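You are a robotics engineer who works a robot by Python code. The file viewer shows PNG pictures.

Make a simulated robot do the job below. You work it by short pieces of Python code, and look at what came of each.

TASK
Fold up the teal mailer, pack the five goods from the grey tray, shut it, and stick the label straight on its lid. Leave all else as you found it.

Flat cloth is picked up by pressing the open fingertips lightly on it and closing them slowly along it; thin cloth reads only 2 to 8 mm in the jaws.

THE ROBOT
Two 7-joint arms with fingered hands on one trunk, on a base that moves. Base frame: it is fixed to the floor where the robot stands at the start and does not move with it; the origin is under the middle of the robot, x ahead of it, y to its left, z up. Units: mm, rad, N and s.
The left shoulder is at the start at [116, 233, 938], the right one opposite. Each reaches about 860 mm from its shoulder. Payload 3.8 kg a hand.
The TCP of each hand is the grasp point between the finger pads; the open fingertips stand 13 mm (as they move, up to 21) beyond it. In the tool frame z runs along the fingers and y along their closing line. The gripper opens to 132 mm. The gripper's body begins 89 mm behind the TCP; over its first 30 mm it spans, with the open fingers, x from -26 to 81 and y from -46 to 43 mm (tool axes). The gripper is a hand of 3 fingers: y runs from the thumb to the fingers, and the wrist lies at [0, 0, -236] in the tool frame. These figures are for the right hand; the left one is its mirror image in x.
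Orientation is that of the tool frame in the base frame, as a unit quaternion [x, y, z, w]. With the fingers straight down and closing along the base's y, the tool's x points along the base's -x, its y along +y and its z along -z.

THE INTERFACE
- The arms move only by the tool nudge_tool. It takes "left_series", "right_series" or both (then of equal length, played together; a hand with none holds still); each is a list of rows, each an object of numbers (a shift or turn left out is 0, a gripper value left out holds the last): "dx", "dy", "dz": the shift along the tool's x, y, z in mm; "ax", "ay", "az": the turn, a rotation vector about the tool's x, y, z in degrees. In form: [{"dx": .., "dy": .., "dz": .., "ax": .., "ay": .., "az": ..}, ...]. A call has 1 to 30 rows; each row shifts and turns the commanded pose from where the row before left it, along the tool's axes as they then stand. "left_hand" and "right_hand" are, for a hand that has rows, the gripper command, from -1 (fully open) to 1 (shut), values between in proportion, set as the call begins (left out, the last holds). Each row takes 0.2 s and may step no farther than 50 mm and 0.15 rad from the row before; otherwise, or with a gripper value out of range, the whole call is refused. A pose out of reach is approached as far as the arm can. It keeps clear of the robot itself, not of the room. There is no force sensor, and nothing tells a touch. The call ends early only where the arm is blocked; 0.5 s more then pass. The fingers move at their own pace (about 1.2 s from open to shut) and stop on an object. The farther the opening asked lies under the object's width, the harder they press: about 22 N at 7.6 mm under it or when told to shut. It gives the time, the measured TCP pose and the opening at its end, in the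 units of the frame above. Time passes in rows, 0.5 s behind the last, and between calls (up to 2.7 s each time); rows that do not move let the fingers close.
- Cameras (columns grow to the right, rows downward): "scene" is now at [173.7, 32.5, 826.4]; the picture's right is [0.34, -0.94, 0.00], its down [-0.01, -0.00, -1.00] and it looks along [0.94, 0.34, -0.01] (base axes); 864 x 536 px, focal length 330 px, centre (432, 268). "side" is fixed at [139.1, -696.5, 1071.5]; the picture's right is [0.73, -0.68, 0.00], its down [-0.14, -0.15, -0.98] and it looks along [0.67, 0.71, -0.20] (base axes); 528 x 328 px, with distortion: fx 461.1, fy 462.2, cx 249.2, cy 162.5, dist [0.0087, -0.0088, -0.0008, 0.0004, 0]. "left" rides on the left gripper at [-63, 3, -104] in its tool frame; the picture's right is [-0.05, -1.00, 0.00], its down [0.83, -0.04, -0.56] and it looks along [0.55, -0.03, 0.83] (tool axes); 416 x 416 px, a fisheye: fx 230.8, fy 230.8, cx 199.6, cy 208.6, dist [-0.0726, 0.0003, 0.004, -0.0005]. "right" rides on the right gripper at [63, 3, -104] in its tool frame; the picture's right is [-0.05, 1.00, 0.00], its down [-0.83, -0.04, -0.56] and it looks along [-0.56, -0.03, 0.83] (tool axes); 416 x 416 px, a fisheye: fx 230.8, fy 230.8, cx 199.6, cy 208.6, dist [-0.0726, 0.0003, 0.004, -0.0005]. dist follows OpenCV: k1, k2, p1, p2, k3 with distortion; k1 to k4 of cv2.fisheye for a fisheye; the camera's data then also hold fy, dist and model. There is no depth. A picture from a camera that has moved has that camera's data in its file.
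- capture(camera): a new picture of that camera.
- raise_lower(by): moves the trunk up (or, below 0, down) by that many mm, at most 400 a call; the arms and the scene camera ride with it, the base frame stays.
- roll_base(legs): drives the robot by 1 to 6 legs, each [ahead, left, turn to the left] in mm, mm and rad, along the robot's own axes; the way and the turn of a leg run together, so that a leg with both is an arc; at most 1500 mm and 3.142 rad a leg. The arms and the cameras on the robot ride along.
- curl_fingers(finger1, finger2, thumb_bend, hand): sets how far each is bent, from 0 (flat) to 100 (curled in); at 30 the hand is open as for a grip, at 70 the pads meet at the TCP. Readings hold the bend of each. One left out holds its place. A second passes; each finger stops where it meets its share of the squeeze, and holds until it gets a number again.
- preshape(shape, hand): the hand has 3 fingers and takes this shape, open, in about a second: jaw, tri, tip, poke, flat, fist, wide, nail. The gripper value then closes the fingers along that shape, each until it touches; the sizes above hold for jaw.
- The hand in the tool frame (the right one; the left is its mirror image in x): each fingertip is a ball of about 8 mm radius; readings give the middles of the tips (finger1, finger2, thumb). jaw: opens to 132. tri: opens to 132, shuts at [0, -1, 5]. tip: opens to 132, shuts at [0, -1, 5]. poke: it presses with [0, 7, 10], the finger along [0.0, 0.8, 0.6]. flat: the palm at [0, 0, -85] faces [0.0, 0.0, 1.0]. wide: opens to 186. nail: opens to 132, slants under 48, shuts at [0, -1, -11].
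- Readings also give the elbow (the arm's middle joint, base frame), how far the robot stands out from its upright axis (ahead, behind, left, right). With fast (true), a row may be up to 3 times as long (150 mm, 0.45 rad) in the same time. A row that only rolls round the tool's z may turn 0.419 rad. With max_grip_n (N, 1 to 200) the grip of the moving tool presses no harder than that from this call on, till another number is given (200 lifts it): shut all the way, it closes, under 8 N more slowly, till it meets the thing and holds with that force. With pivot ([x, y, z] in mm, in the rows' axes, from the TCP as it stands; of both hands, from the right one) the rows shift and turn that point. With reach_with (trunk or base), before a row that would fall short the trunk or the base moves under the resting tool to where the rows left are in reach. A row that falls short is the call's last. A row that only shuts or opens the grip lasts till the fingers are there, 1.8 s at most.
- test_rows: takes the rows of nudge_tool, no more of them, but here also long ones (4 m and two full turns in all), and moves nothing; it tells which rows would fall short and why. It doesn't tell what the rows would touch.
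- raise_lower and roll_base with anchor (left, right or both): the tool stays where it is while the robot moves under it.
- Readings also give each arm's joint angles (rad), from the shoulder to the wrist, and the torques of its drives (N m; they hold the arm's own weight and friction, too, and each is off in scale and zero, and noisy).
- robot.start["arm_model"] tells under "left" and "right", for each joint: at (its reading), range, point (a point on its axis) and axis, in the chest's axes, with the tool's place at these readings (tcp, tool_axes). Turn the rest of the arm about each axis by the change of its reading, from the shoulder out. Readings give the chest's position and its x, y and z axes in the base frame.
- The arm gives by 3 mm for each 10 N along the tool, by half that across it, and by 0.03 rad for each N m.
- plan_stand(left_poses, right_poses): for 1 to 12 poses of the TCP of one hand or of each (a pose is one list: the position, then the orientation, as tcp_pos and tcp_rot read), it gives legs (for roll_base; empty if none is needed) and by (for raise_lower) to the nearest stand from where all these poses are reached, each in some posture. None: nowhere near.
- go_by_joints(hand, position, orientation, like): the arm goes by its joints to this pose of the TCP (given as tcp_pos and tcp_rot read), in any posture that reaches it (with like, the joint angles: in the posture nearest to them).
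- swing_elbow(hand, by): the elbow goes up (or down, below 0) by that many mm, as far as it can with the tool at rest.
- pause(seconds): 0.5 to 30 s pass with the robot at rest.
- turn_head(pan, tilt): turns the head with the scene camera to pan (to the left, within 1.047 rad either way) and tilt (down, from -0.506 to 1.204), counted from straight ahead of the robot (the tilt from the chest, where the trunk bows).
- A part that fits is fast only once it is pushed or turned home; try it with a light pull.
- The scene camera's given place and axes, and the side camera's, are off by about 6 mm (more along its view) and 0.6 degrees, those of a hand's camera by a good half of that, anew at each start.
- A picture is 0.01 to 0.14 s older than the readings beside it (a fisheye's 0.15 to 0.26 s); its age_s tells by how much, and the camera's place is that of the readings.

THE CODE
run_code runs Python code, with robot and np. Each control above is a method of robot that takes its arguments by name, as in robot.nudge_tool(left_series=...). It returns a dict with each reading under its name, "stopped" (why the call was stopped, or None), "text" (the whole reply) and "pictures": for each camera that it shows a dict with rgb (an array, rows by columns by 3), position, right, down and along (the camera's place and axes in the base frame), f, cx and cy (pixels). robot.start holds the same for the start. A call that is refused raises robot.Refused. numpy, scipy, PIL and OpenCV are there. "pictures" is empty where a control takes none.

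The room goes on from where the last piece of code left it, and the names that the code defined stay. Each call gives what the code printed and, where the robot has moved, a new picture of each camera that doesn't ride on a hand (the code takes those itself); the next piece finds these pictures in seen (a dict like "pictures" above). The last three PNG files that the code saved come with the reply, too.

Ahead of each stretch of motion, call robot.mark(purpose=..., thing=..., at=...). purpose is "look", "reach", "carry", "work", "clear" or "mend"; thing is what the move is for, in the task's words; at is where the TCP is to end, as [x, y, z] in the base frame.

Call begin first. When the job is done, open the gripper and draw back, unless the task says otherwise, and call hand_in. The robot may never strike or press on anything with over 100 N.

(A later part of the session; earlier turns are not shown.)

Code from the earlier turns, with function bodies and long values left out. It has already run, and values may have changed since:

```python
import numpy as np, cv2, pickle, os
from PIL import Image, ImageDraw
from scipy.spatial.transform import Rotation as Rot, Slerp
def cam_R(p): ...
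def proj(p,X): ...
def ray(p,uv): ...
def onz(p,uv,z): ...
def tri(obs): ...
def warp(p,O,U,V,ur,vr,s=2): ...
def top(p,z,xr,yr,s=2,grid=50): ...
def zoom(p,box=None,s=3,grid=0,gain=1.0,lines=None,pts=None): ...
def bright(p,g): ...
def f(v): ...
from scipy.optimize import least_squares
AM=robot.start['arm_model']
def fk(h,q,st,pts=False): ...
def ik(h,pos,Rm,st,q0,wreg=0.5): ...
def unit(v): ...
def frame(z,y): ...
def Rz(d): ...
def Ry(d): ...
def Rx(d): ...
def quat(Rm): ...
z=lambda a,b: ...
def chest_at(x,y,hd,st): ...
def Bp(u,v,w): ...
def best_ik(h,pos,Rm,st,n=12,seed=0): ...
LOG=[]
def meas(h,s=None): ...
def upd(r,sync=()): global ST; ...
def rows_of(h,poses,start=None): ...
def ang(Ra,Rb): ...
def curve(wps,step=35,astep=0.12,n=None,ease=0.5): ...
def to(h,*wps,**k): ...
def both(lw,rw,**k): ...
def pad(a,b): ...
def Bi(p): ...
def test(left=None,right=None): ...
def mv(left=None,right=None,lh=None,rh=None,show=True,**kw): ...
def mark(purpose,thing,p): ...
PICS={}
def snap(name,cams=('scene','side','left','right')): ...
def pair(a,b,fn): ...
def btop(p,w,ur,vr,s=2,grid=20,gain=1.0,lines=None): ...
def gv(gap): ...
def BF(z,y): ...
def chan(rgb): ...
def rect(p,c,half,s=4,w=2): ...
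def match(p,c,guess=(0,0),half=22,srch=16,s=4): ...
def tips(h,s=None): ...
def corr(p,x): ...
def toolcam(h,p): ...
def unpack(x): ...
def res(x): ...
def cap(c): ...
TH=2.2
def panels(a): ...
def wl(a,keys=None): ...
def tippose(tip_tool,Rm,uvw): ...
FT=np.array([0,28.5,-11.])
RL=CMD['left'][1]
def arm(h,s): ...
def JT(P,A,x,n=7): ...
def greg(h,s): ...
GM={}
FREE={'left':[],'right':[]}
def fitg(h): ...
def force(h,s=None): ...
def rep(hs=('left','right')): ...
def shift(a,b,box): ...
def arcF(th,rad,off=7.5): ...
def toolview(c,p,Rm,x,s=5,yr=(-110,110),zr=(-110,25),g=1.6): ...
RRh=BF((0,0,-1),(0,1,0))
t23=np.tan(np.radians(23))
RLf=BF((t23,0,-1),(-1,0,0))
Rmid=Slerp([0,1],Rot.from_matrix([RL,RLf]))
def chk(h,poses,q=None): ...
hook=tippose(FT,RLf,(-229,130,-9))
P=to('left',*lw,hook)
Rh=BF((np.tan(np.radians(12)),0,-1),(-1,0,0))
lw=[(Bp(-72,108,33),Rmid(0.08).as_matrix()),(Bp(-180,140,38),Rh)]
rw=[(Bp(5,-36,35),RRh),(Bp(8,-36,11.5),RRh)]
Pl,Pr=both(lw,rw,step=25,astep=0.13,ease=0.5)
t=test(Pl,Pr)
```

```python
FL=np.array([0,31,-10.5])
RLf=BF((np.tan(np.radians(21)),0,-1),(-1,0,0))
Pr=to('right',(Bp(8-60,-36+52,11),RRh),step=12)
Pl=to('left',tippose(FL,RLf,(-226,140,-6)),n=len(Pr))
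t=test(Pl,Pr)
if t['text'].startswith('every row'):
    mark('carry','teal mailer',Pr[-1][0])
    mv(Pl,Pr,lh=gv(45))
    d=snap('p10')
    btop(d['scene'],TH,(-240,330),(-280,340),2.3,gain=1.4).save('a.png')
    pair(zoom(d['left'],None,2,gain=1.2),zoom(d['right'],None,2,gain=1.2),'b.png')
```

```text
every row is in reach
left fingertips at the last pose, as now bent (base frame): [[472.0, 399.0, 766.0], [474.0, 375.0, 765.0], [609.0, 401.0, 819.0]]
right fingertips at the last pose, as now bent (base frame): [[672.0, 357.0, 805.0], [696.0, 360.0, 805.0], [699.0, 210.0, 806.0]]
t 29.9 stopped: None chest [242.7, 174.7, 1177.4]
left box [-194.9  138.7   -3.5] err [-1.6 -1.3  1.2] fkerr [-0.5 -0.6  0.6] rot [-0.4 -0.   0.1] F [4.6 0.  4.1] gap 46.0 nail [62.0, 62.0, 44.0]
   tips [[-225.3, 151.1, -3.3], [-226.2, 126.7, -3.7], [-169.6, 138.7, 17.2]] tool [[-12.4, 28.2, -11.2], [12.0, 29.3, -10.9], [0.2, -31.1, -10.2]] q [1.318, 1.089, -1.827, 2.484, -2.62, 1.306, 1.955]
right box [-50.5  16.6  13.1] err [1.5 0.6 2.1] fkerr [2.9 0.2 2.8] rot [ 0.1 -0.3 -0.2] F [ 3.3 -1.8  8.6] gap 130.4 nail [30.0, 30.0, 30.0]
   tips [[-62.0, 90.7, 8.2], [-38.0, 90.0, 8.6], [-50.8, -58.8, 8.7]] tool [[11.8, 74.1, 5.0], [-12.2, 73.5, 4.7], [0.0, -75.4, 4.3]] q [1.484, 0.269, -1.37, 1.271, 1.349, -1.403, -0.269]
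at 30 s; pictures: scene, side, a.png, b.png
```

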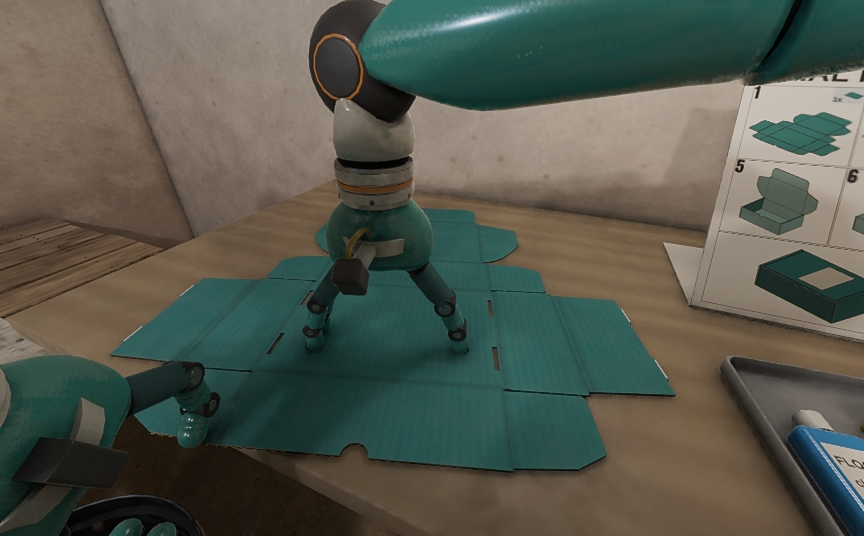

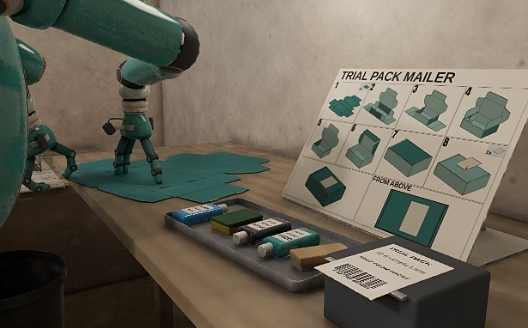

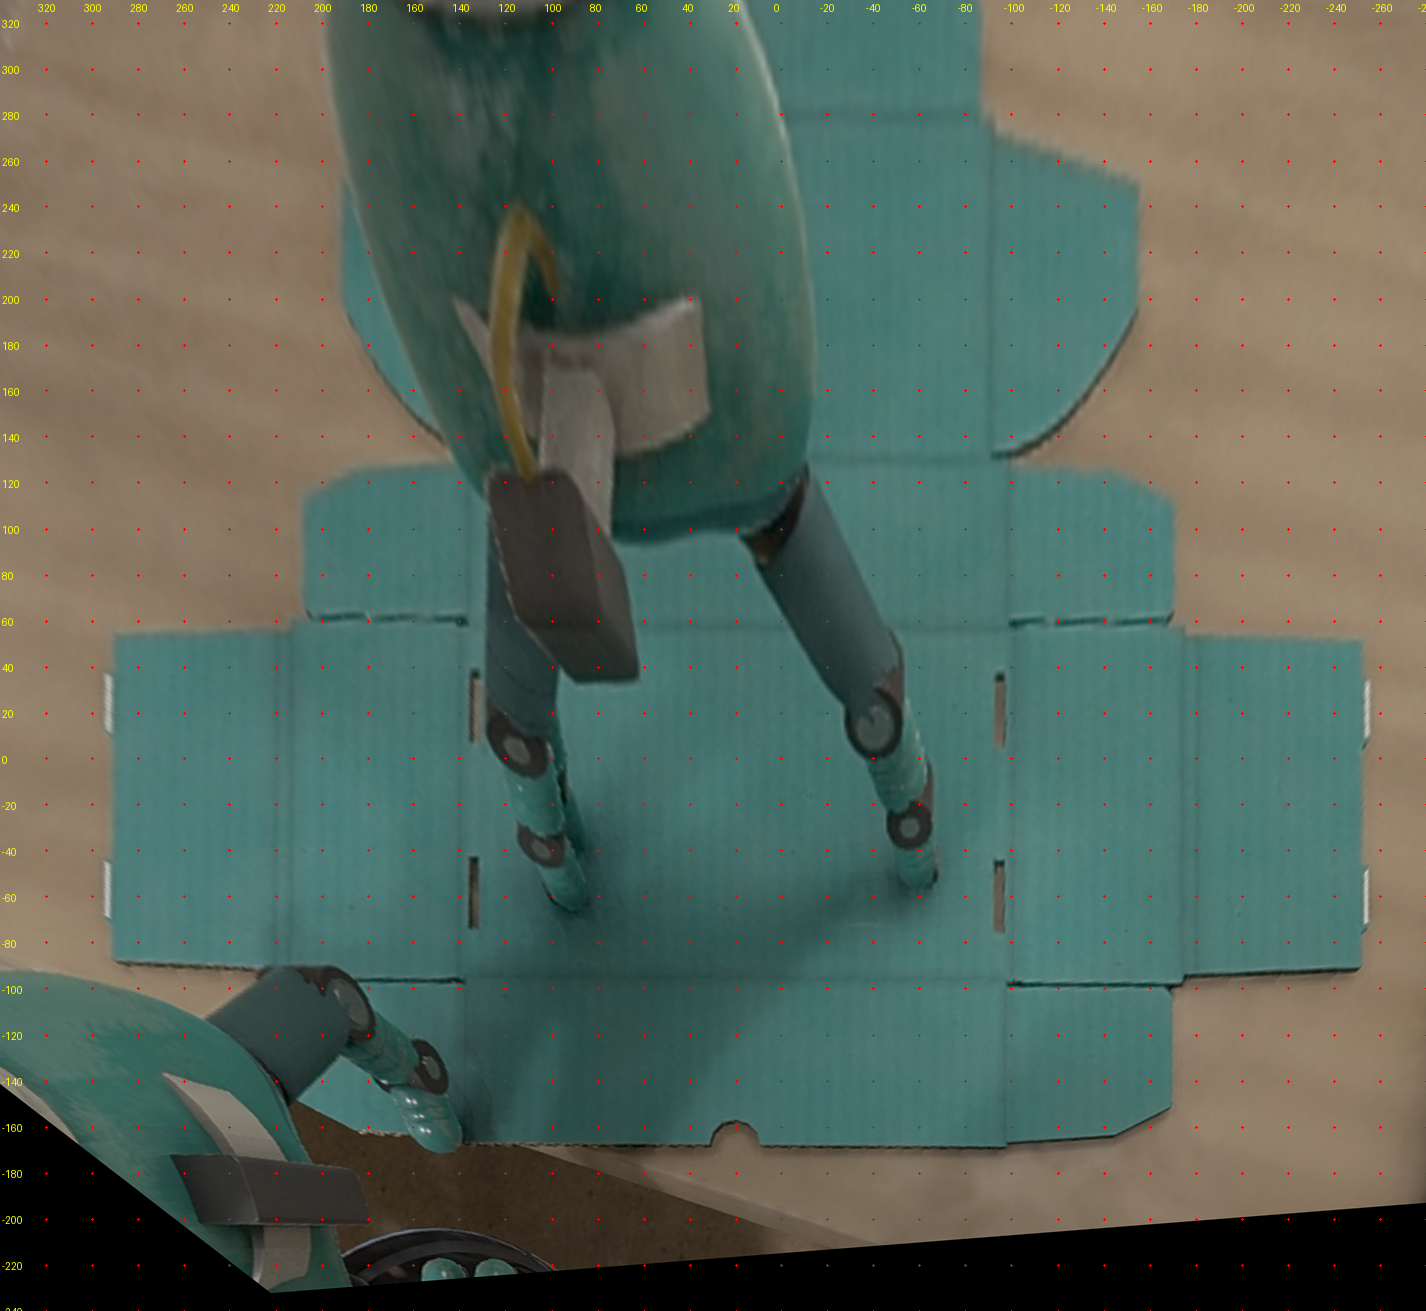

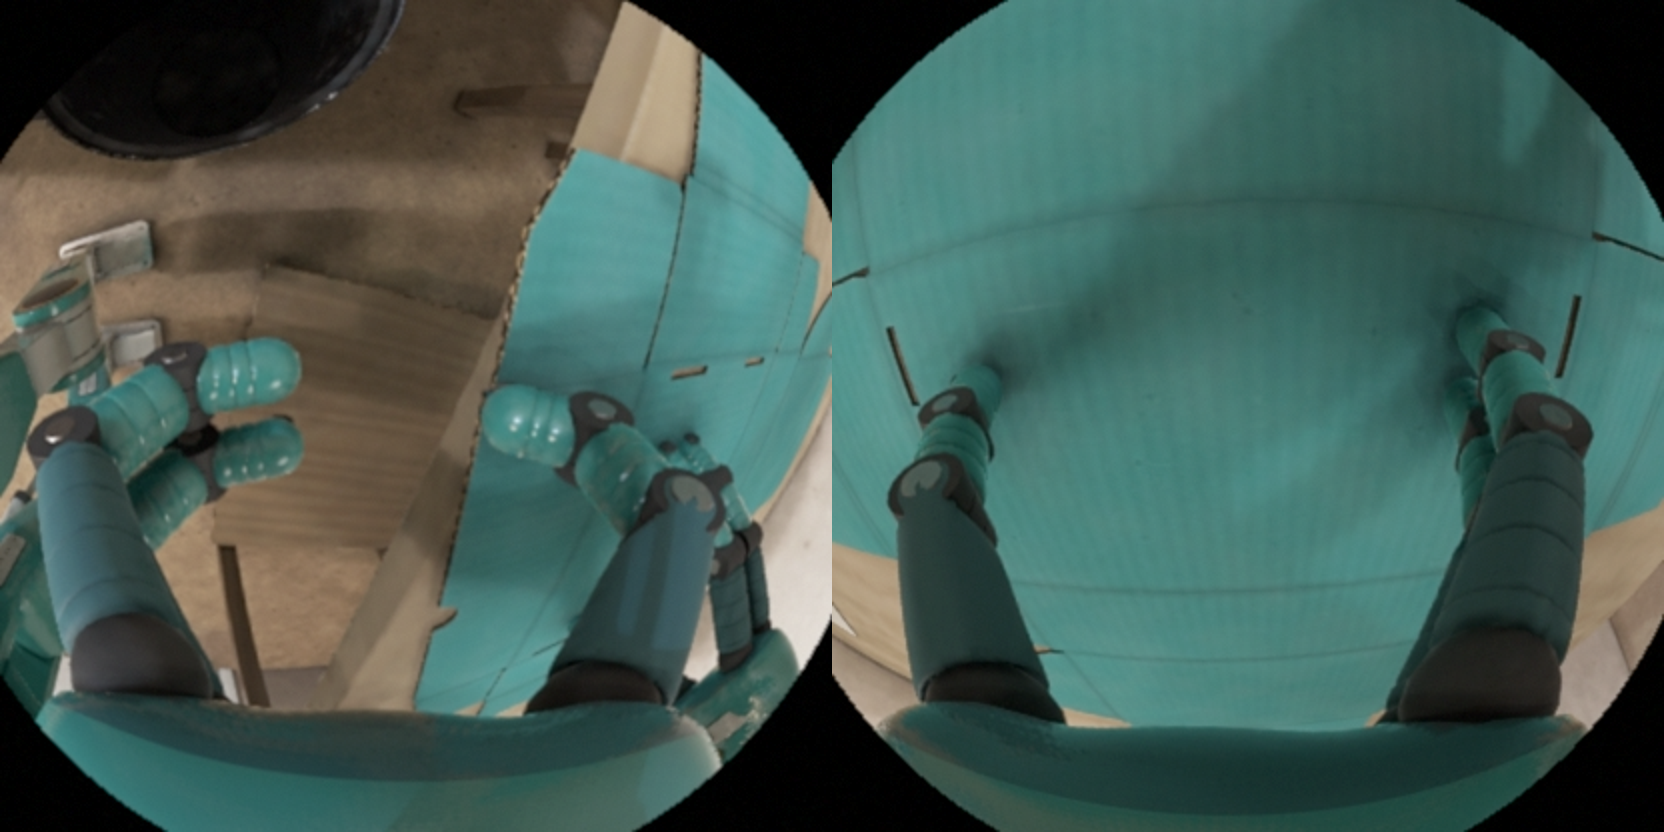

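```python
BO=Bp(-19.5,19.3,0);BR=Rz(5.5);print(BO)
d=PICS['p10']
Ls=list(panels({}).values())
pair(btop(d['scene'],0,(-210,-60),(-20,300),2.6,gain=1.6,lines=Ls),btop(d['left'],0,(-210,-60),(-20,300),2.6,gain=1.3,lines=Ls),'a.png')
btop(PICS['p2']['scene'],0,(-210,-60),(-20,300),5,gain=1.8,lines=Ls).save('b.png')
btop(PICS['p2']['left'],0,(-210,-60),(-20,300),5,gain=1.0,lines=Ls).save('c.png')
rep()
```

```text
[723.79 291.49 800.2 ]
t 29.9 stopped: None chest [242.7, 174.7, 1177.4]
left box [-176.2  118.3   -3.5] err [-1.6 -1.3  1.2] fkerr [-0.5 -0.6  0.6] rot [-0.4 -0.   0.1] F [4.6 0.1 4.1] gap 46.0 nail [62.0, 62.0, 44.0]
   tips [[-206.6, 130.5, -3.3], [-207.3, 106.1, -3.7], [-150.8, 118.5, 17.2]] tool [[-12.4, 28.2, -11.2], [12.0, 29.3, -10.9], [0.2, -31.1, -10.2]] q [1.318, 1.089, -1.827, 2.484, -2.62, 1.306, 1.955]
right box [-31.   -2.9  13.1] err [1.5 0.6 2.1] fkerr [2.9 0.3 2.8] rot [ 0.1 -0.3 -0.2] F [ 3.3 -1.8  8.6] gap 130.4 nail [30.0, 30.0, 30.0]
   tips [[-42.9, 71.1, 8.2], [-18.9, 70.6, 8.6], [-30.8, -78.3, 8.7]] tool [[11.8, 74.1, 5.0], [-12.2, 73.5, 4.7], [0.0, -75.4, 4.3]] q [1.484, 0.269, -1.37, 1.271, 1.349, -1.403, -0.269]
at 30 s; pictures: a.png, b.png, c.png
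```

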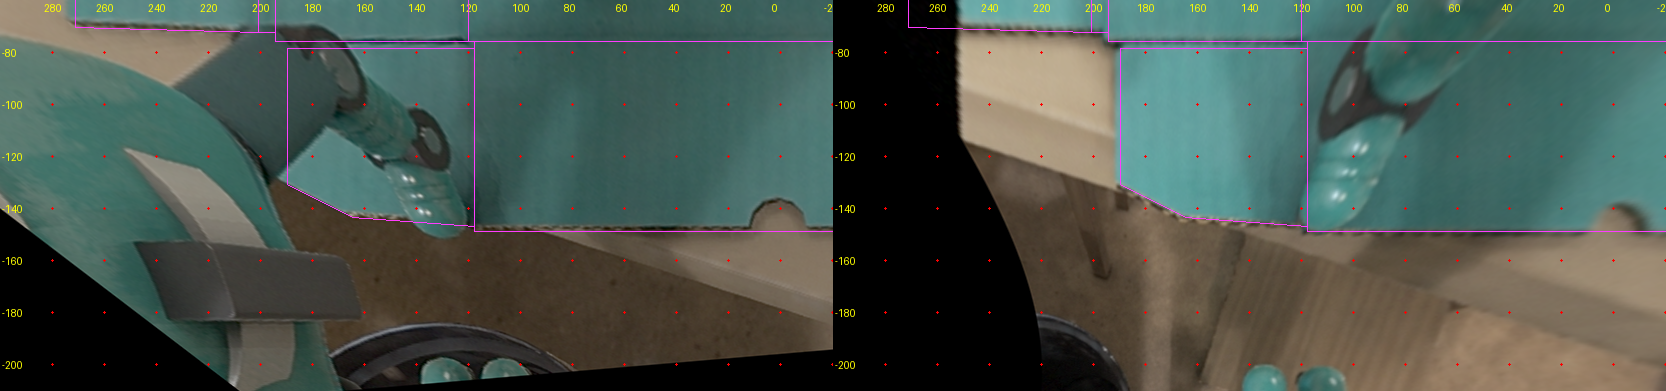

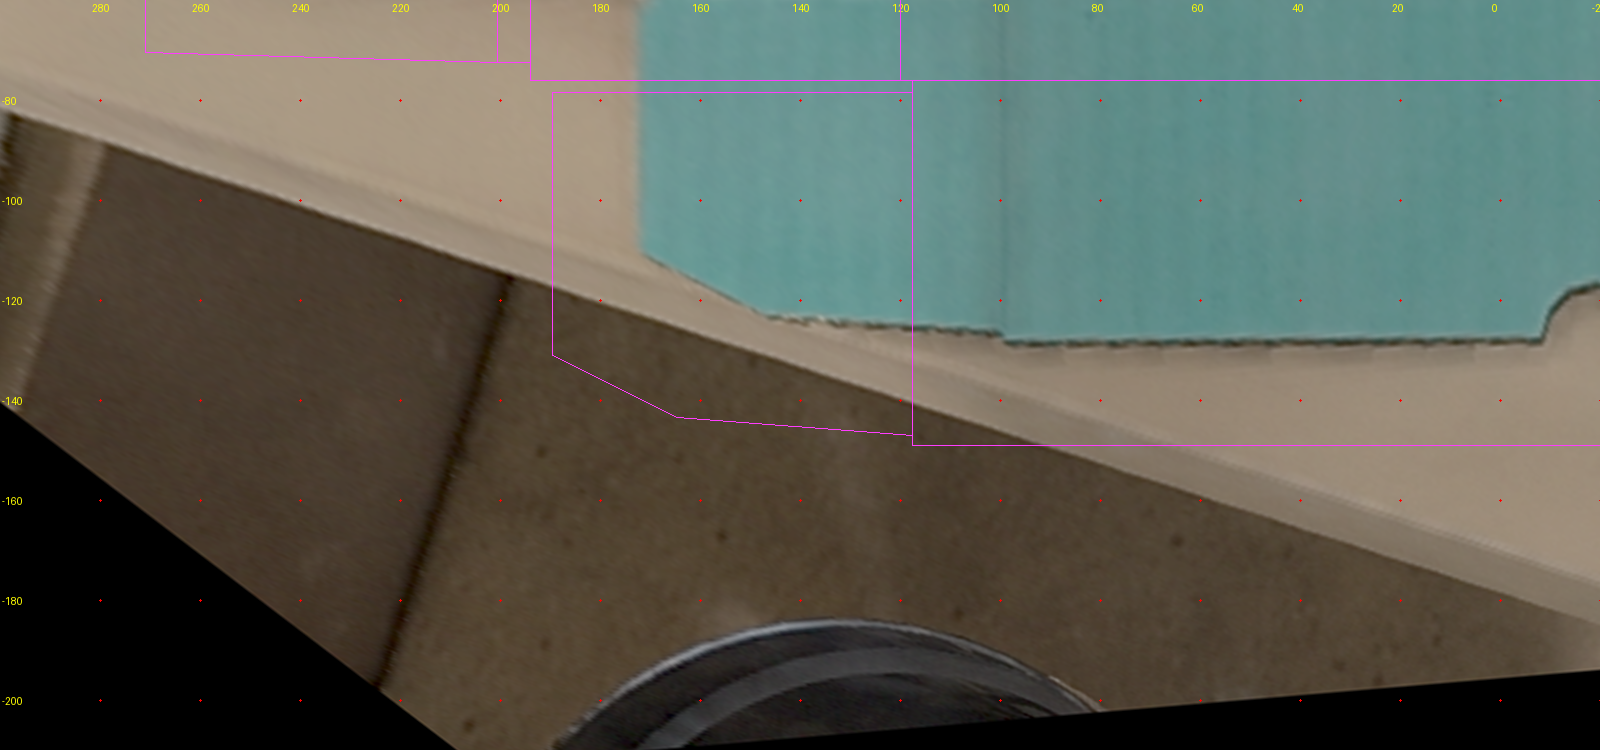

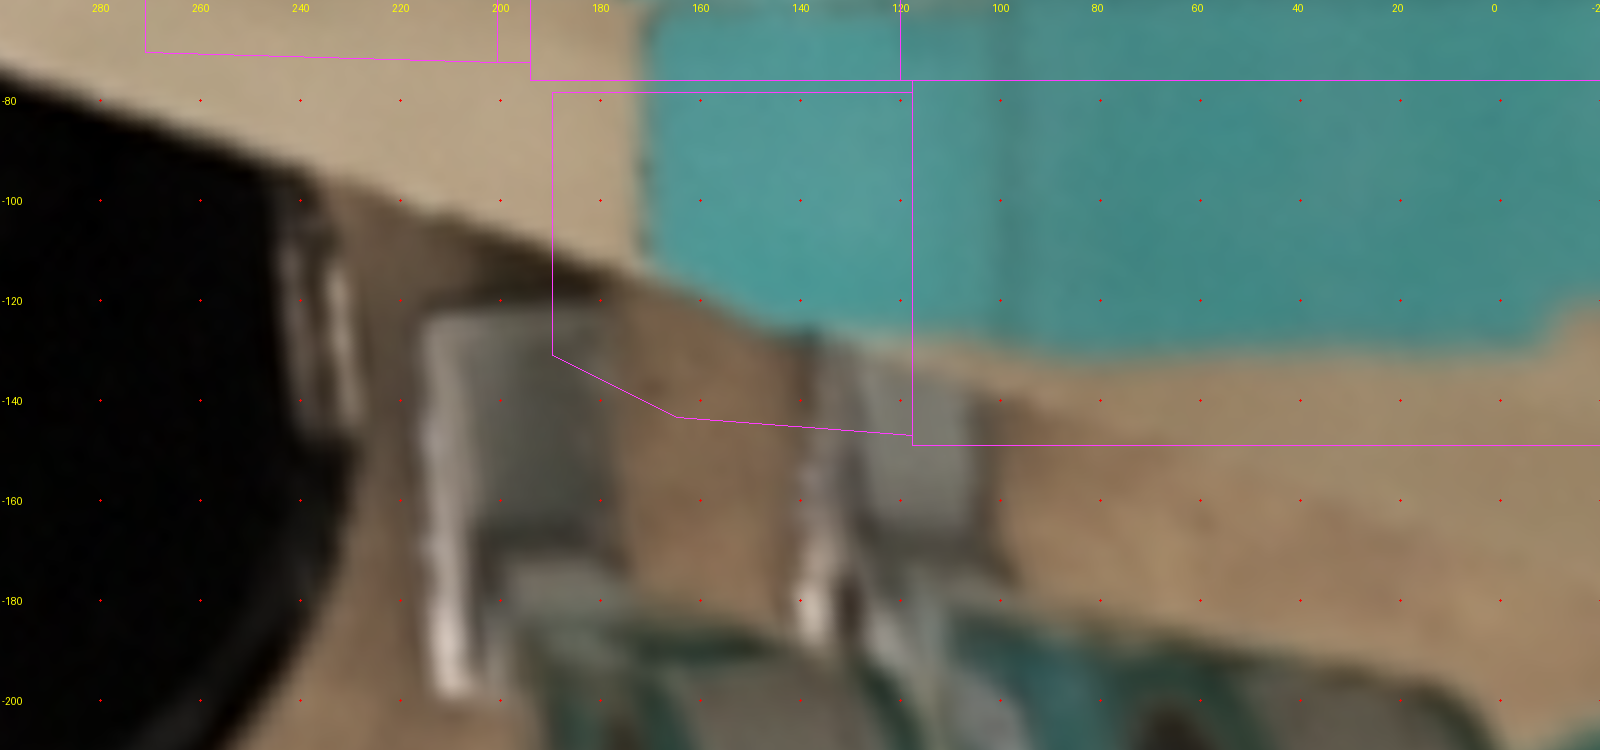

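```python
EDGE=(Bp(-133,120,0),unit(BR@np.array([0.32,1,0])))
FREE['left']+=LOG[-3:];FREE['right']+=[LOG[-4],LOG[-5]]
for h in FREE: fitg(h);print(h,GM[h],force(h))
FL=np.array([0,28.8,-11.])
def RF(tilt,yaw): return BR@Rz(yaw)@frame((np.tan(np.radians(tilt)),0,-1),(-1,0,0))
def wallF(th,rho,off=9.5):
    t=np.radians(th);return (-76.5-rho*np.cos(t)-off*np.sin(t),1.2+rho*np.sin(t)-off*np.cos(t))
RRh=BF((0,0,-1),(0,1,0))
Pr=to('right',(Bp(-29,-5,24),RRh),(Bp(10,-34,24),RRh),(Bp(12,-36,10.5),RRh),step=14)
Pl=to('left',tippose(FL,RF(23,-15),(-165,116,-9)),tippose(FL,RF(23,-15),(-147,112,-9)),n=len(Pr))
t=test(Pl,Pr)
def fp(th,rho,v,tilt,yaw):
    u,w=wallF(th,rho);return tippose(FL,RF(tilt,yaw),(u,v,w))
W=[fp(10,70,112,22,-15),fp(16,68,110,21,-14),fp(26,61,102,19,-9),fp(45,56,92,15,-3)]
P2=curve([Pl[-1]]+W,step=8,ease=0.2)
t2=test(Pl+P2);chk('left',Pl+P2)
if t['text'].startswith('every row') and t2['text'].startswith('every row'):
    mark('reach','teal mailer front wall',Pl[-1][0]);mv(Pl,Pr)
    mark('work','teal mailer front wall',P2[-1][0]);mv(P2)
    d=snap('p11');print(ST['left_joint torques'])
    pair(zoom(d['left'],None,2,gain=1.2),zoom(d['side'],(40,100,240,220),4,gain=1.5),'b.png')
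```

```text
left [-12.31  33.45  10.7    7.12   0.3    0.21   0.2   -0.08   0.     0.05   0.02] [-0.2  0.2 -0.4]
right [-5.5  29.93 17.3   0.8   0.01  0.12  0.01 -0.11 -0.07  0.01  0.04] [ 3.4 -1.8  8.7]
every row is in reach
left fingertips at the last pose, as now bent (base frame): [[569.0, 400.0, 793.0], [564.0, 377.0, 793.0], [621.0, 379.0, 815.0]]
right fingertips at the last pose, as now bent (base frame): [[720.0, 329.0, 805.0], [744.0, 332.0, 805.0], [746.0, 182.0, 806.0]]
every row is in reach
left fingertips at the last pose, as now bent (base frame): [[592.0, 383.0, 836.0], [592.0, 359.0, 836.0], [650.0, 374.0, 851.0]]
left q [ 1.58  1.04 -1.78  2.22 -2.14  1.1   1.65] maxerr 0.0 margin 0.04 j 4 elbow [ 508.  627. 1202.] wrist [ 562.  370. 1059.]
t 31.8 stopped: None chest [239.6, 174.8, 1178.0]
left box [-117.9  103.3   -6.2] err [-0.7 -0.7  1.7] fkerr [-1.6  0.2  2. ] rot [-0.2 -0.   0.1] F [ 0.9 -0.8 -2.4] gap 43.0 nail [60.0, 61.0, 42.0]
   tips [[-145.9, 122.9, -6.9], [-152.0, 99.4, -8.0], [-94.9, 97.2, 16.4]] tool [[-11.8, 29.8, -12.0], [12.5, 30.1, -10.8], [0.0, -30.8, -11.4]] q [1.415, 1.101, -1.862, 2.323, -2.576, 1.044, 1.642]
right box [ 11.4 -36.   13.7] err [-0.6  0.   3.2] fkerr [-0.8  1.7  3.8] rot [ 0.2 -0.  -0.1] F [-1.1  0.3  9.5] gap 131.9 nail [29.0, 29.0, 30.0]
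   tips [[-0.3, 38.9, 9.4], [24.6, 39.3, 8.8], [11.3, -111.3, 9.1]] tool [[11.9, 74.8, 4.6], [-13.0, 75.3, 5.2], [0.0, -75.4, 4.3]] q [1.487, 0.302, -1.367, 1.141, 1.396, -1.379, -0.431]
t 33.9 stopped: None chest [239.4, 175.0, 1178.1]
left box [-94.7  91.3  32.4] err [-2.5  0.9  1.5] fkerr [-3.7  1.9  1.8] rot [-0.2 -0.2 -0.2] F [-2.6  2.6 -2.9] gap 43.2 nail [60.0, 60.0, 42.0]
   tips [[-126.6, 104.8, 34.6], [-127.2, 80.6, 35.0], [-68.0, 89.9, 51.5]] tool [[-11.7, 30.9, -10.7], [12.5, 30.1, -10.8], [0.0, -30.8, -11.4]] q [1.573, 1.049, -1.784, 2.227, -2.143, 1.093, 1.646]
right box [ 14.2 -34.8  16.4] err [2.2 1.2 5.9] fkerr [1.2 1.3 5.9] rot [ 0.2 -0.4 -0.3] F [ 1.7 -0.7 14.2] gap 132.0 nail [30.0, 30.0, 29.0]
   tips [[2.4, 39.9, 12.0], [27.3, 38.9, 11.4], [13.1, -110.7, 11.5]] tool [[12.3, 74.6, 4.6], [-12.6, 73.8, 5.4], [0.7, -75.9, 4.6]] q [1.489, 0.304, -1.365, 1.14, 1.395, -1.379, -0.429]
[15.09, 3.88, 7.94, 0.31, -0.91, -0.45, 0.03]
at 34 s; pictures: scene, side, b.png
```

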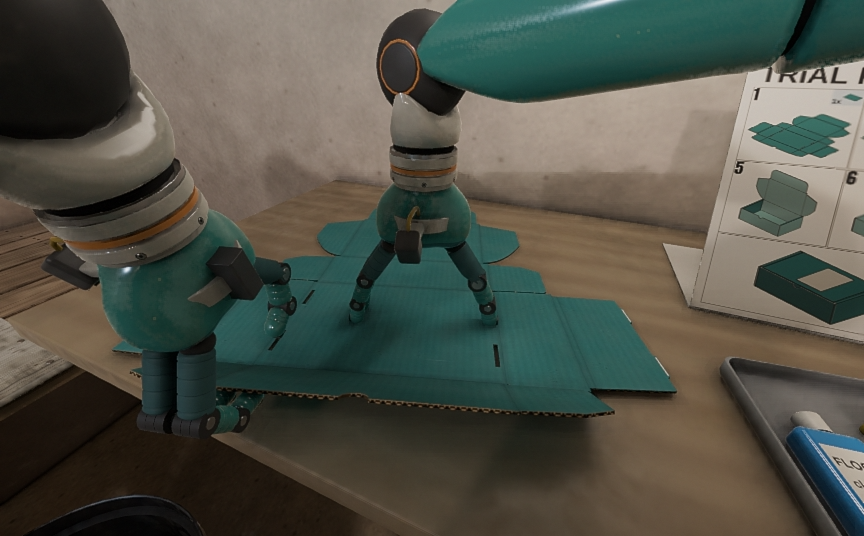

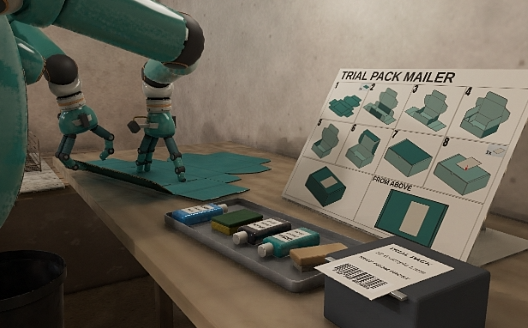

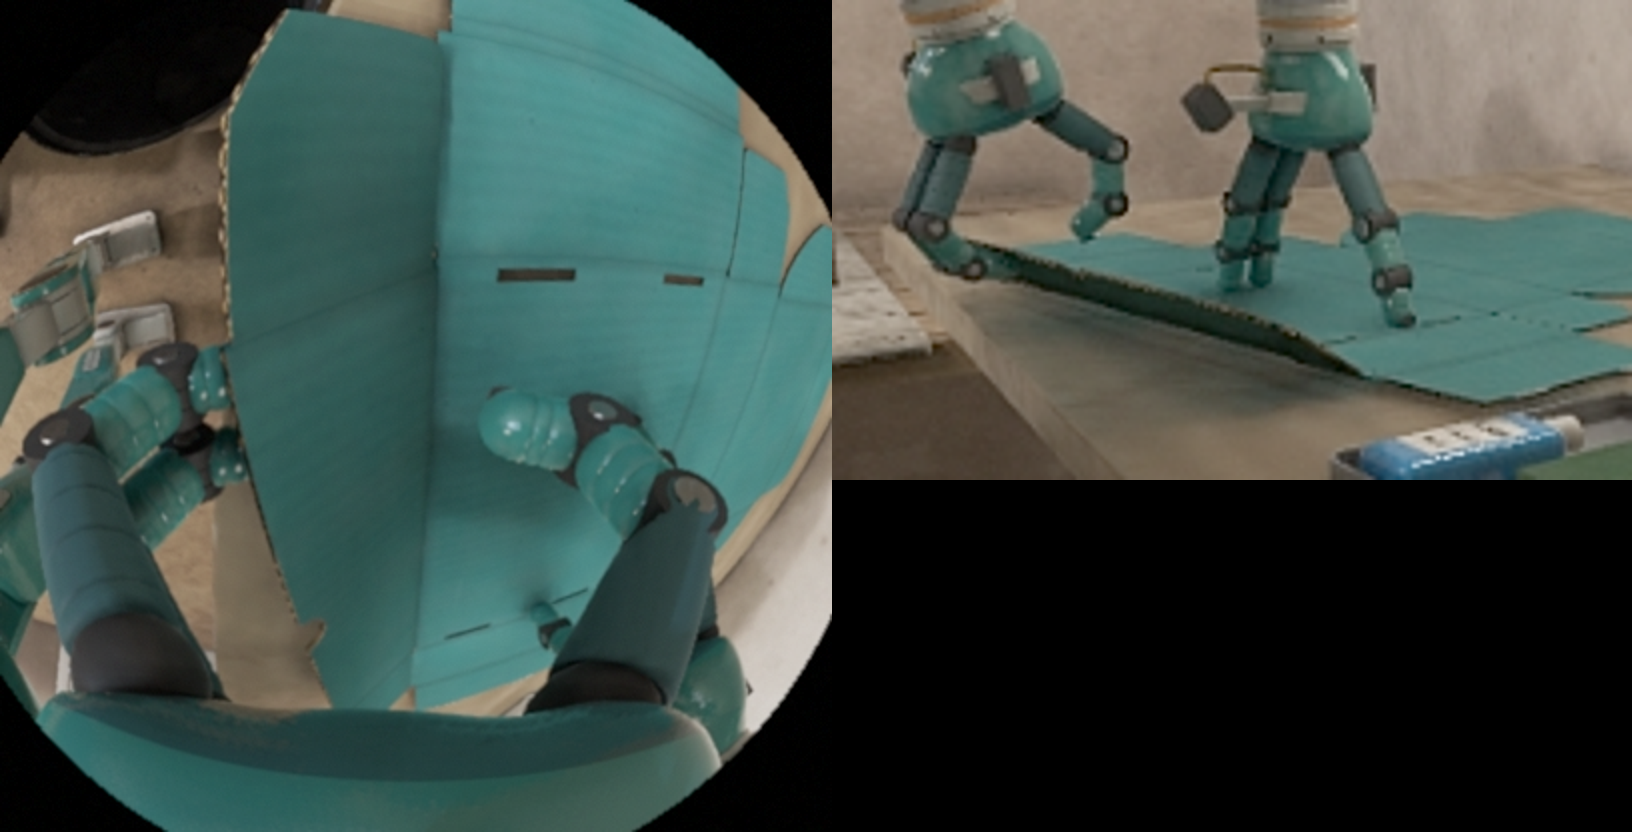

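```python
W=[fp(65,55,88,11,0),fp(90,54,88,6,0),fp(114,54,88,2,0)]
P=to('left',*W,step=9,ease=0.3)
Pr=[(Bp(12,-36,9.5),RRh)]*len(P)
mark('work','teal mailer front wall',P[-1][0]);mv(P,Pr)
d=snap('p12');print(ST['left_joint torques'])
pair(zoom(d['left'],None,2,gain=1.2,lines=wl({'f':112},['f','efl','base','ol'])),zoom(d['side'],(40,100,240,220),4,gain=1.5,lines=wl({'f':112},['f','efr','base','or','ir'])),'b.png')
```

```text
t 36.0 stopped: None chest [239.5, 175.0, 1178.0]
left box [-37.5  86.7  47. ] err [-3.4 -1.3  2.6] fkerr [-3.4  0.   2.9] rot [-0.3  0.1  0. ] F [-3.4  1.4  0.6] gap 43.3 nail [61.0, 60.0, 42.0]
   tips [[-68.1, 98.4, 56.6], [-67.9, 74.2, 56.9], [-6.1, 87.8, 60.7]] tool [[-11.7, 30.3, -10.7], [12.5, 30.1, -10.8], [-1.0, -31.8, -12.7]] q [1.62, 0.962, -1.696, 1.831, -1.62, 1.115, 1.216]
right box [ 14.2 -34.5  14.4] err [2.2 1.5 4.9] fkerr [1.4 1.7 5. ] rot [-0.  -0.5 -0.3] F [ 3.   0.1 11.8] gap 131.6 nail [30.0, 30.0, 29.0]
   tips [[2.4, 40.2, 9.7], [27.3, 39.2, 9.1], [13.6, -109.7, 8.4]] tool [[12.3, 74.6, 4.6], [-12.6, 73.8, 5.4], [0.2, -75.2, 6.0]] q [1.489, 0.298, -1.368, 1.133, 1.391, -1.379, -0.428]
[16.23, 4.11, 7.29, -1.61, -0.56, -0.52, 0.03]
at 36 s; pictures: scene, side, b.png
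```

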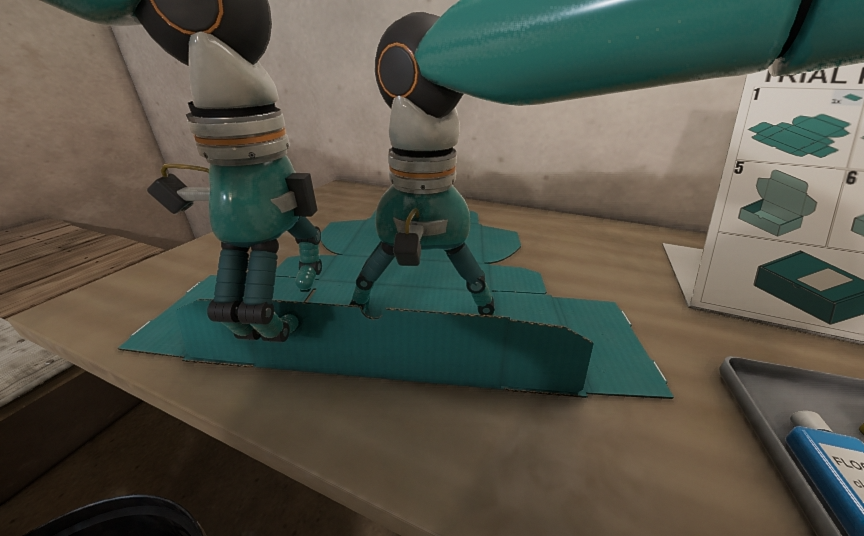

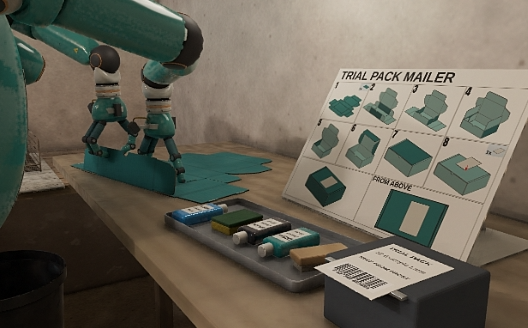

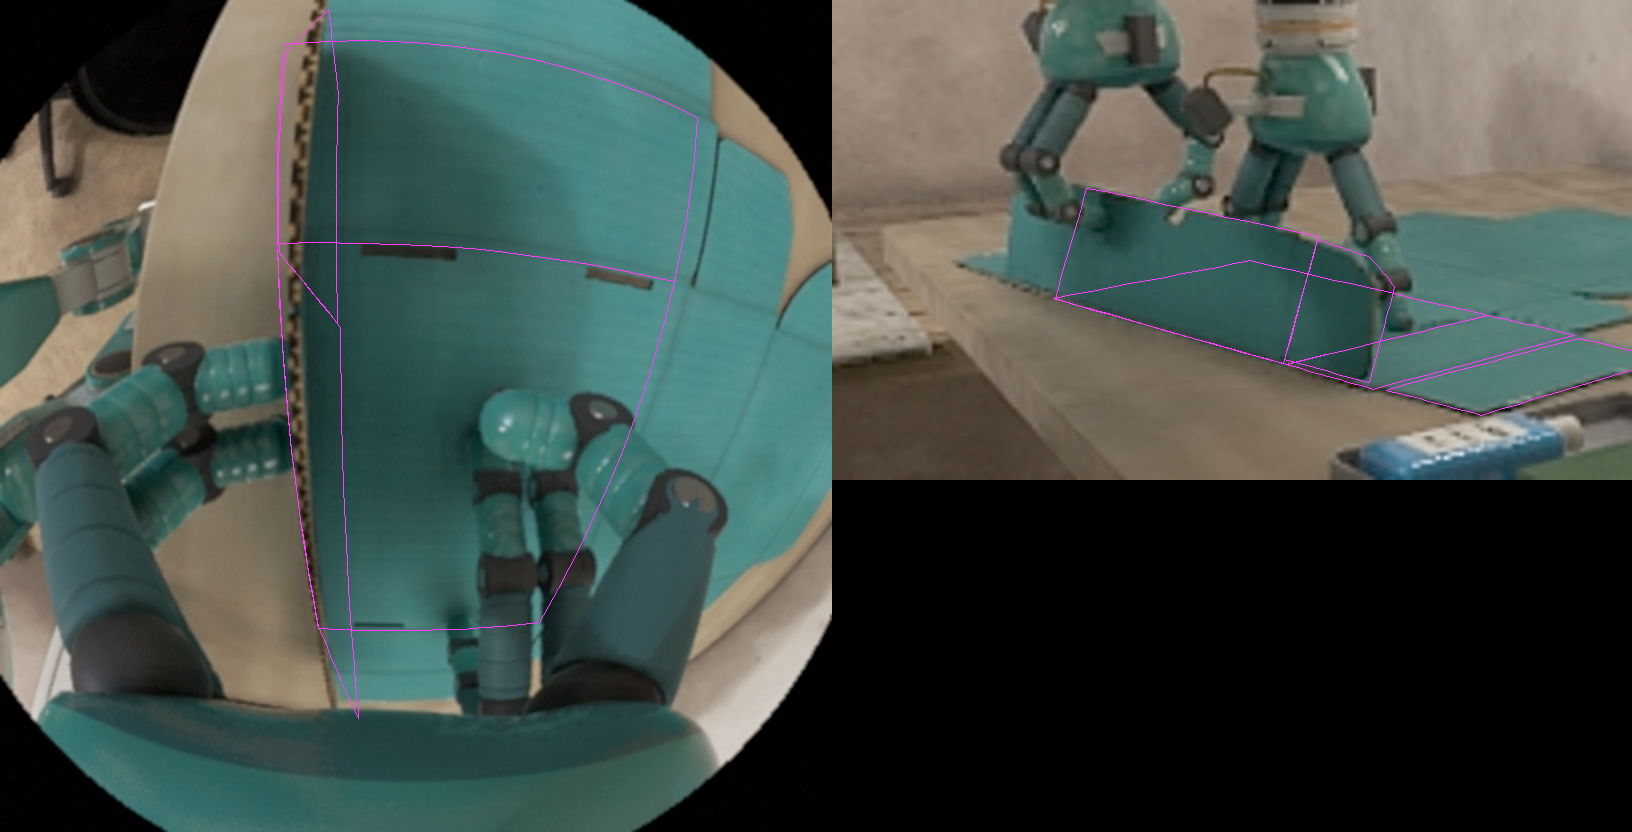

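```python
lib4=r'''
from scipy.ndimage import map_coordinates
def finger_chain(tip,thumb):
    y=abs(tip[1])*(1 if (tip[1]<0)==thumb else -1);z=tip[2];sg=-1 if thumb else 1
    if z<-5 and y<50: pip=(60+4*(not thumb)-(28.5-y)*0.55,-50);dip=(y+21,z-7)
    else:
        k=[8,38.5,74,102]
        pip=(np.interp(y,k,[44,56,57,68]),np.interp(y,k,[-41,-47,-48,-58]));dip=(np.interp(y,k,[20,49,69,88]),z-np.interp(y,k,[18,19.5,21,17]))
    x=tip[0];return np.array([[x,sg*27,-90],[x,sg*pip[0],pip[1]],[x,sg*dip[0],dip[1]],tip],float)
def hand_spheres(h,pose,tp):
    p,Rm=pose;sx=-1 if h=='left' else 1;S=[]
    for i,t in enumerate(tp):
        c=finger_chain(np.array(t,float),i==2)
        for j,r in enumerate((11,9.5,8.5)):
            for s in np.linspace(0,1,5): S.append((*(c[j]*(1-s)+c[j+1]*s),r))
    for z_ in (-108,-125):
        for y in (-20,0,20): S.append((0,y,z_,27))
    S+=[(0,0,-150,36),(0,0,-175,36),(0,0,-200,30),(0,0,-236,50),(63*sx,3,-108,19),(45*sx,3,-112,10),(-33*sx,0,-120,14)]
    S=np.array(S,float);S[:,:3]=S[:,:3]@Rm.T+p;return S
def body_spheres(st):
    S=[]
    for h in ('left','right'):
        S.append(hand_spheres(h,meas(h,st),st[h+'_fingertips']));P=fk(h,st[h+'_joint angles'],st,True)[2]
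        S.append(np.c_[np.linspace(P[3],P[5],8),np.linspace(62,42,8)]);S.append(np.c_[np.linspace(P[1],P[3],8),np.full(8,62)])
    return np.vstack(S)
def inpoly(P,X):
    n=unit(np.cross(P[1]-P[0],P[2]-P[1]));ok=np.ones(len(X),bool);c=P[:-1].mean(0)
    for i in range(len(P)-1):
        m=np.cross(n,P[i+1]-P[i]);m=unit(m)*np.sign(m@(c-P[i]));ok&=((X-P[i])@m>0.3)
    return ok
def visible(o,X,polys,S):
    vis=np.ones(len(X),bool);D=X-o;Ln=np.linalg.norm(D,axis=1);Dn=D/Ln[:,None]
    for P in polys:
        n=unit(np.cross(P[1]-P[0],P[2]-P[1]));den=Dn@n;t=((P[0]-o)@n)/np.where(abs(den)<1e-6,1e-6,den)
        vis&=~((t>0)&(t<Ln-4)&inpoly(P,o+Dn*t[:,None]))
    for s in S:
        v=s[:3]-o
        if np.linalg.norm(v)<s[3]+8: continue
        t=np.clip(Dn@v,0,Ln);vis&=np.linalg.norm(v-Dn*t[:,None],axis=1)>s[3]+3
    return vis
def world_panels(a):
    Rb=BR@Rz(a.get('yaw',0))@Rx(a.get('roll',0))@Ry(a.get('pitch',0));o=Bp(a.get('u',0),a.get('v',0),a.get('z',0))
    return {k:P@Rb.T+o for k,P in panels(a).items()}
CREASE={'base':[0,1,2,3],'f':[0,2,3],'b':[0,1,2,3],'lid':[0,1,2,3],'tuck':[7],'efl':[4],'efr':[4],'ebl':[4],'ebr':[4],'dl':[7],'dr':[7],'ol':[1,3],'or':[1,3],'sl':[0,1,2,3],'sr':[0,1,2,3],'il':[3],'ir':[3]}
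HINGE={'f':3,'b':3}
def samples(a,keys=None,sp=7,extra=()):
    out=[]
    for k,P in panels(a).items():
        if keys and k not in keys: continue
        for i in range(len(P)-1):
            if i in CREASE[k] and (k,i) not in extra: continue
            Ln=np.linalg.norm(P[i+1]-P[i])
            for s in (np.arange(int(Ln/sp))+.5)/max(1,int(Ln/sp)): out.append((k,i,s))
    return out
def spts(W,sm):
    X=np.array([W[k][i]*(1-s)+W[k][i+1]*s for k,i,s in sm]);T=np.array([unit(W[k][i+1]-W[k][i]) for k,i,s in sm]);return X,T
def fit(d,a,free,cams=('scene','side','left','right'),keys=None,extra=(),rng=(10,7,5,3,3),verbose=True):
    a=dict(a);S=body_spheres(d['st']);sm=samples(a,keys,extra=extra)
    Fe={c:cv2.GaussianBlur(np.dstack([chan(d[c]['rgb'])*3,np.log(d[c]['rgb'].astype(np.float32).mean(2)+8)*0.7]).astype(np.float32),(0,0),0.9) for c in cams}
    for rg in rng:
        W=world_panels(a);X,T=spts(W,sm);M=[]
        for c in cams:
            p=d[c];q=proj(p,X);q2=proj(p,X+T);t=q2-q;t/=np.linalg.norm(t,axis=1)[:,None]+1e-9;n=np.c_[-t[:,1],t[:,0]];H,Wd=p['rgb'].shape[:2]
            ok=visible(np.array(p['position']),X,list(W.values()),S)&~np.isnan(q).any(1);q=np.nan_to_num(q)
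            ok&=(q[:,0]>6)&(q[:,0]<Wd-6)&(q[:,1]>6)&(q[:,1]<H-6)
            if p.get('model')=='fisheye': ok&=(np.hypot(q[:,0]-p['cx'],q[:,1]-p['cy'])<212)&(q[:,1]<335)
            idx=np.where(ok)[0]
            if not len(idx): continue
            r_=rg*(0.6 if c=='side' else 1);o=np.arange(-r_-1,r_+1.01,0.5);pp=q[idx,None,:]+o[None,:,None]*n[idx,None,:]
            v=np.stack([map_coordinates(Fe[c][...,j],[pp[...,1],pp[...,0]],order=1,mode='nearest') for j in range(2)],-1)
            g=np.linalg.norm(v[:,4:]-v[:,:-4],axis=2);oo=o[2:-2];gw=g*np.exp(-0.5*(oo/(r_*1.2))**2)
            j=gw.argmax(1);good=(g[np.arange(len(j)),j]>0.10)&(j>0)&(j<len(oo)-1)
            wgt=np.exp(-0.5*((oo[None]-oo[j][:,None])/1.6)**2)*g**2;off=(wgt*oo).sum(1)/wgt.sum(1)
            M.append((c,idx[good],(q[idx]+off[:,None]*n[idx])[good],n[idx][good]))
        x0=np.array([a.get(k,0.) for k in free],float)
        def f(x):
            X,_=spts(world_panels(dict(a,**dict(zip(free,x)))),sm)
            return np.concatenate([np.nan_to_num(((proj(d[c],X[i])-t)*n).sum(1)) for c,i,t,n in M]+[(x-x0)*0.05])
        s=least_squares(f,x0,loss='cauchy',f_scale=max(1,rg/4),diff_step=None,max_nfev=15);a.update(zip(free,map(float,s.x)))
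    if verbose:
        sd=np.sqrt(np.diag(np.linalg.inv(s.jac.T@s.jac)))
        print('fit',{k:(round(a[k],1),round(float(e),1)) for k,e in zip(free,sd)},{c:len(i) for c,i,_,_ in M},'med',np.median(abs(s.fun)).round(2))
    return a
def ov(d,c,a,box=None,s=2,gain=1.3,keys=None,grid=0):
    W=world_panels(a);p=d[c];im=zoom(p,box,s,gain=gain,grid=grid);dr=ImageDraw.Draw(im);b=box or (0,0)
    X=np.vstack([np.linspace(P[i],P[i+1],max(2,int(np.linalg.norm(P[i+1]-P[i])/3))) for k,P in W.items() if not keys or k in keys for i in range(len(P)-1)])
    X=X[visible(np.array(p['position']),X,list(W.values()),[])]
    for q in proj(p,X):
        if not np.isnan(q).any():
            x,y=(q[0]-b[0]+.5)*s,(q[1]-b[1]+.5)*s;dr.rectangle([x-.6,y-.6,x+.6,y+.6],fill=(255,60,255))
    return im
def rebase(a):
    global BO,BR
    BO=Bp(a.get('u',0),a.get('v',0),0);BR=BR@Rz(a.get('yaw',0));a=dict(a,u=0.,v=0.,yaw=0.)
    print('BO',BO,'yaw',round(np.degrees(np.arctan2(BR[1,0],BR[0,0])),2));return a
def views4(d,a,sb=(90,120,740,470),db=(40,70,300,230)):
    ov(d,'scene',a,sb,2.3).save('a.png');pair(ov(d,'left',a),ov(d,'right',a),'b.png');ov(d,'side',a,db,4.5,1.5).save('c.png')
'''
open('lib4.py','w').write(lib4);exec(lib4)
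d=PICS['p12']
A=fit(d,{'f':100,'u':3,'yaw':-1},['u','v','yaw','f'])
A=fit(d,A,['u','v','yaw','f','efl','efr'],rng=(4,3))
views4(d,A)
```

```text
fit {'u': (6.7, 0.1), 'v': (1.5, 0.3), 'yaw': (-1.5, 0.0), 'f': (98.8, 0.1)} {'scene': 249, 'side': 261, 'left': 122, 'right': 37} med 0.51
fit {'u': (6.6, 0.2), 'v': (1.5, 0.2), 'yaw': (-1.4, 0.0), 'f': (98.9, 0.1), 'efl': (0.7, 0.2), 'efr': (-2.6, 0.6)} {'scene': 252, 'side': 260, 'left': 121, 'right': 37} med 0.5
at 36 s; pictures: a.png, b.png, c.png
```

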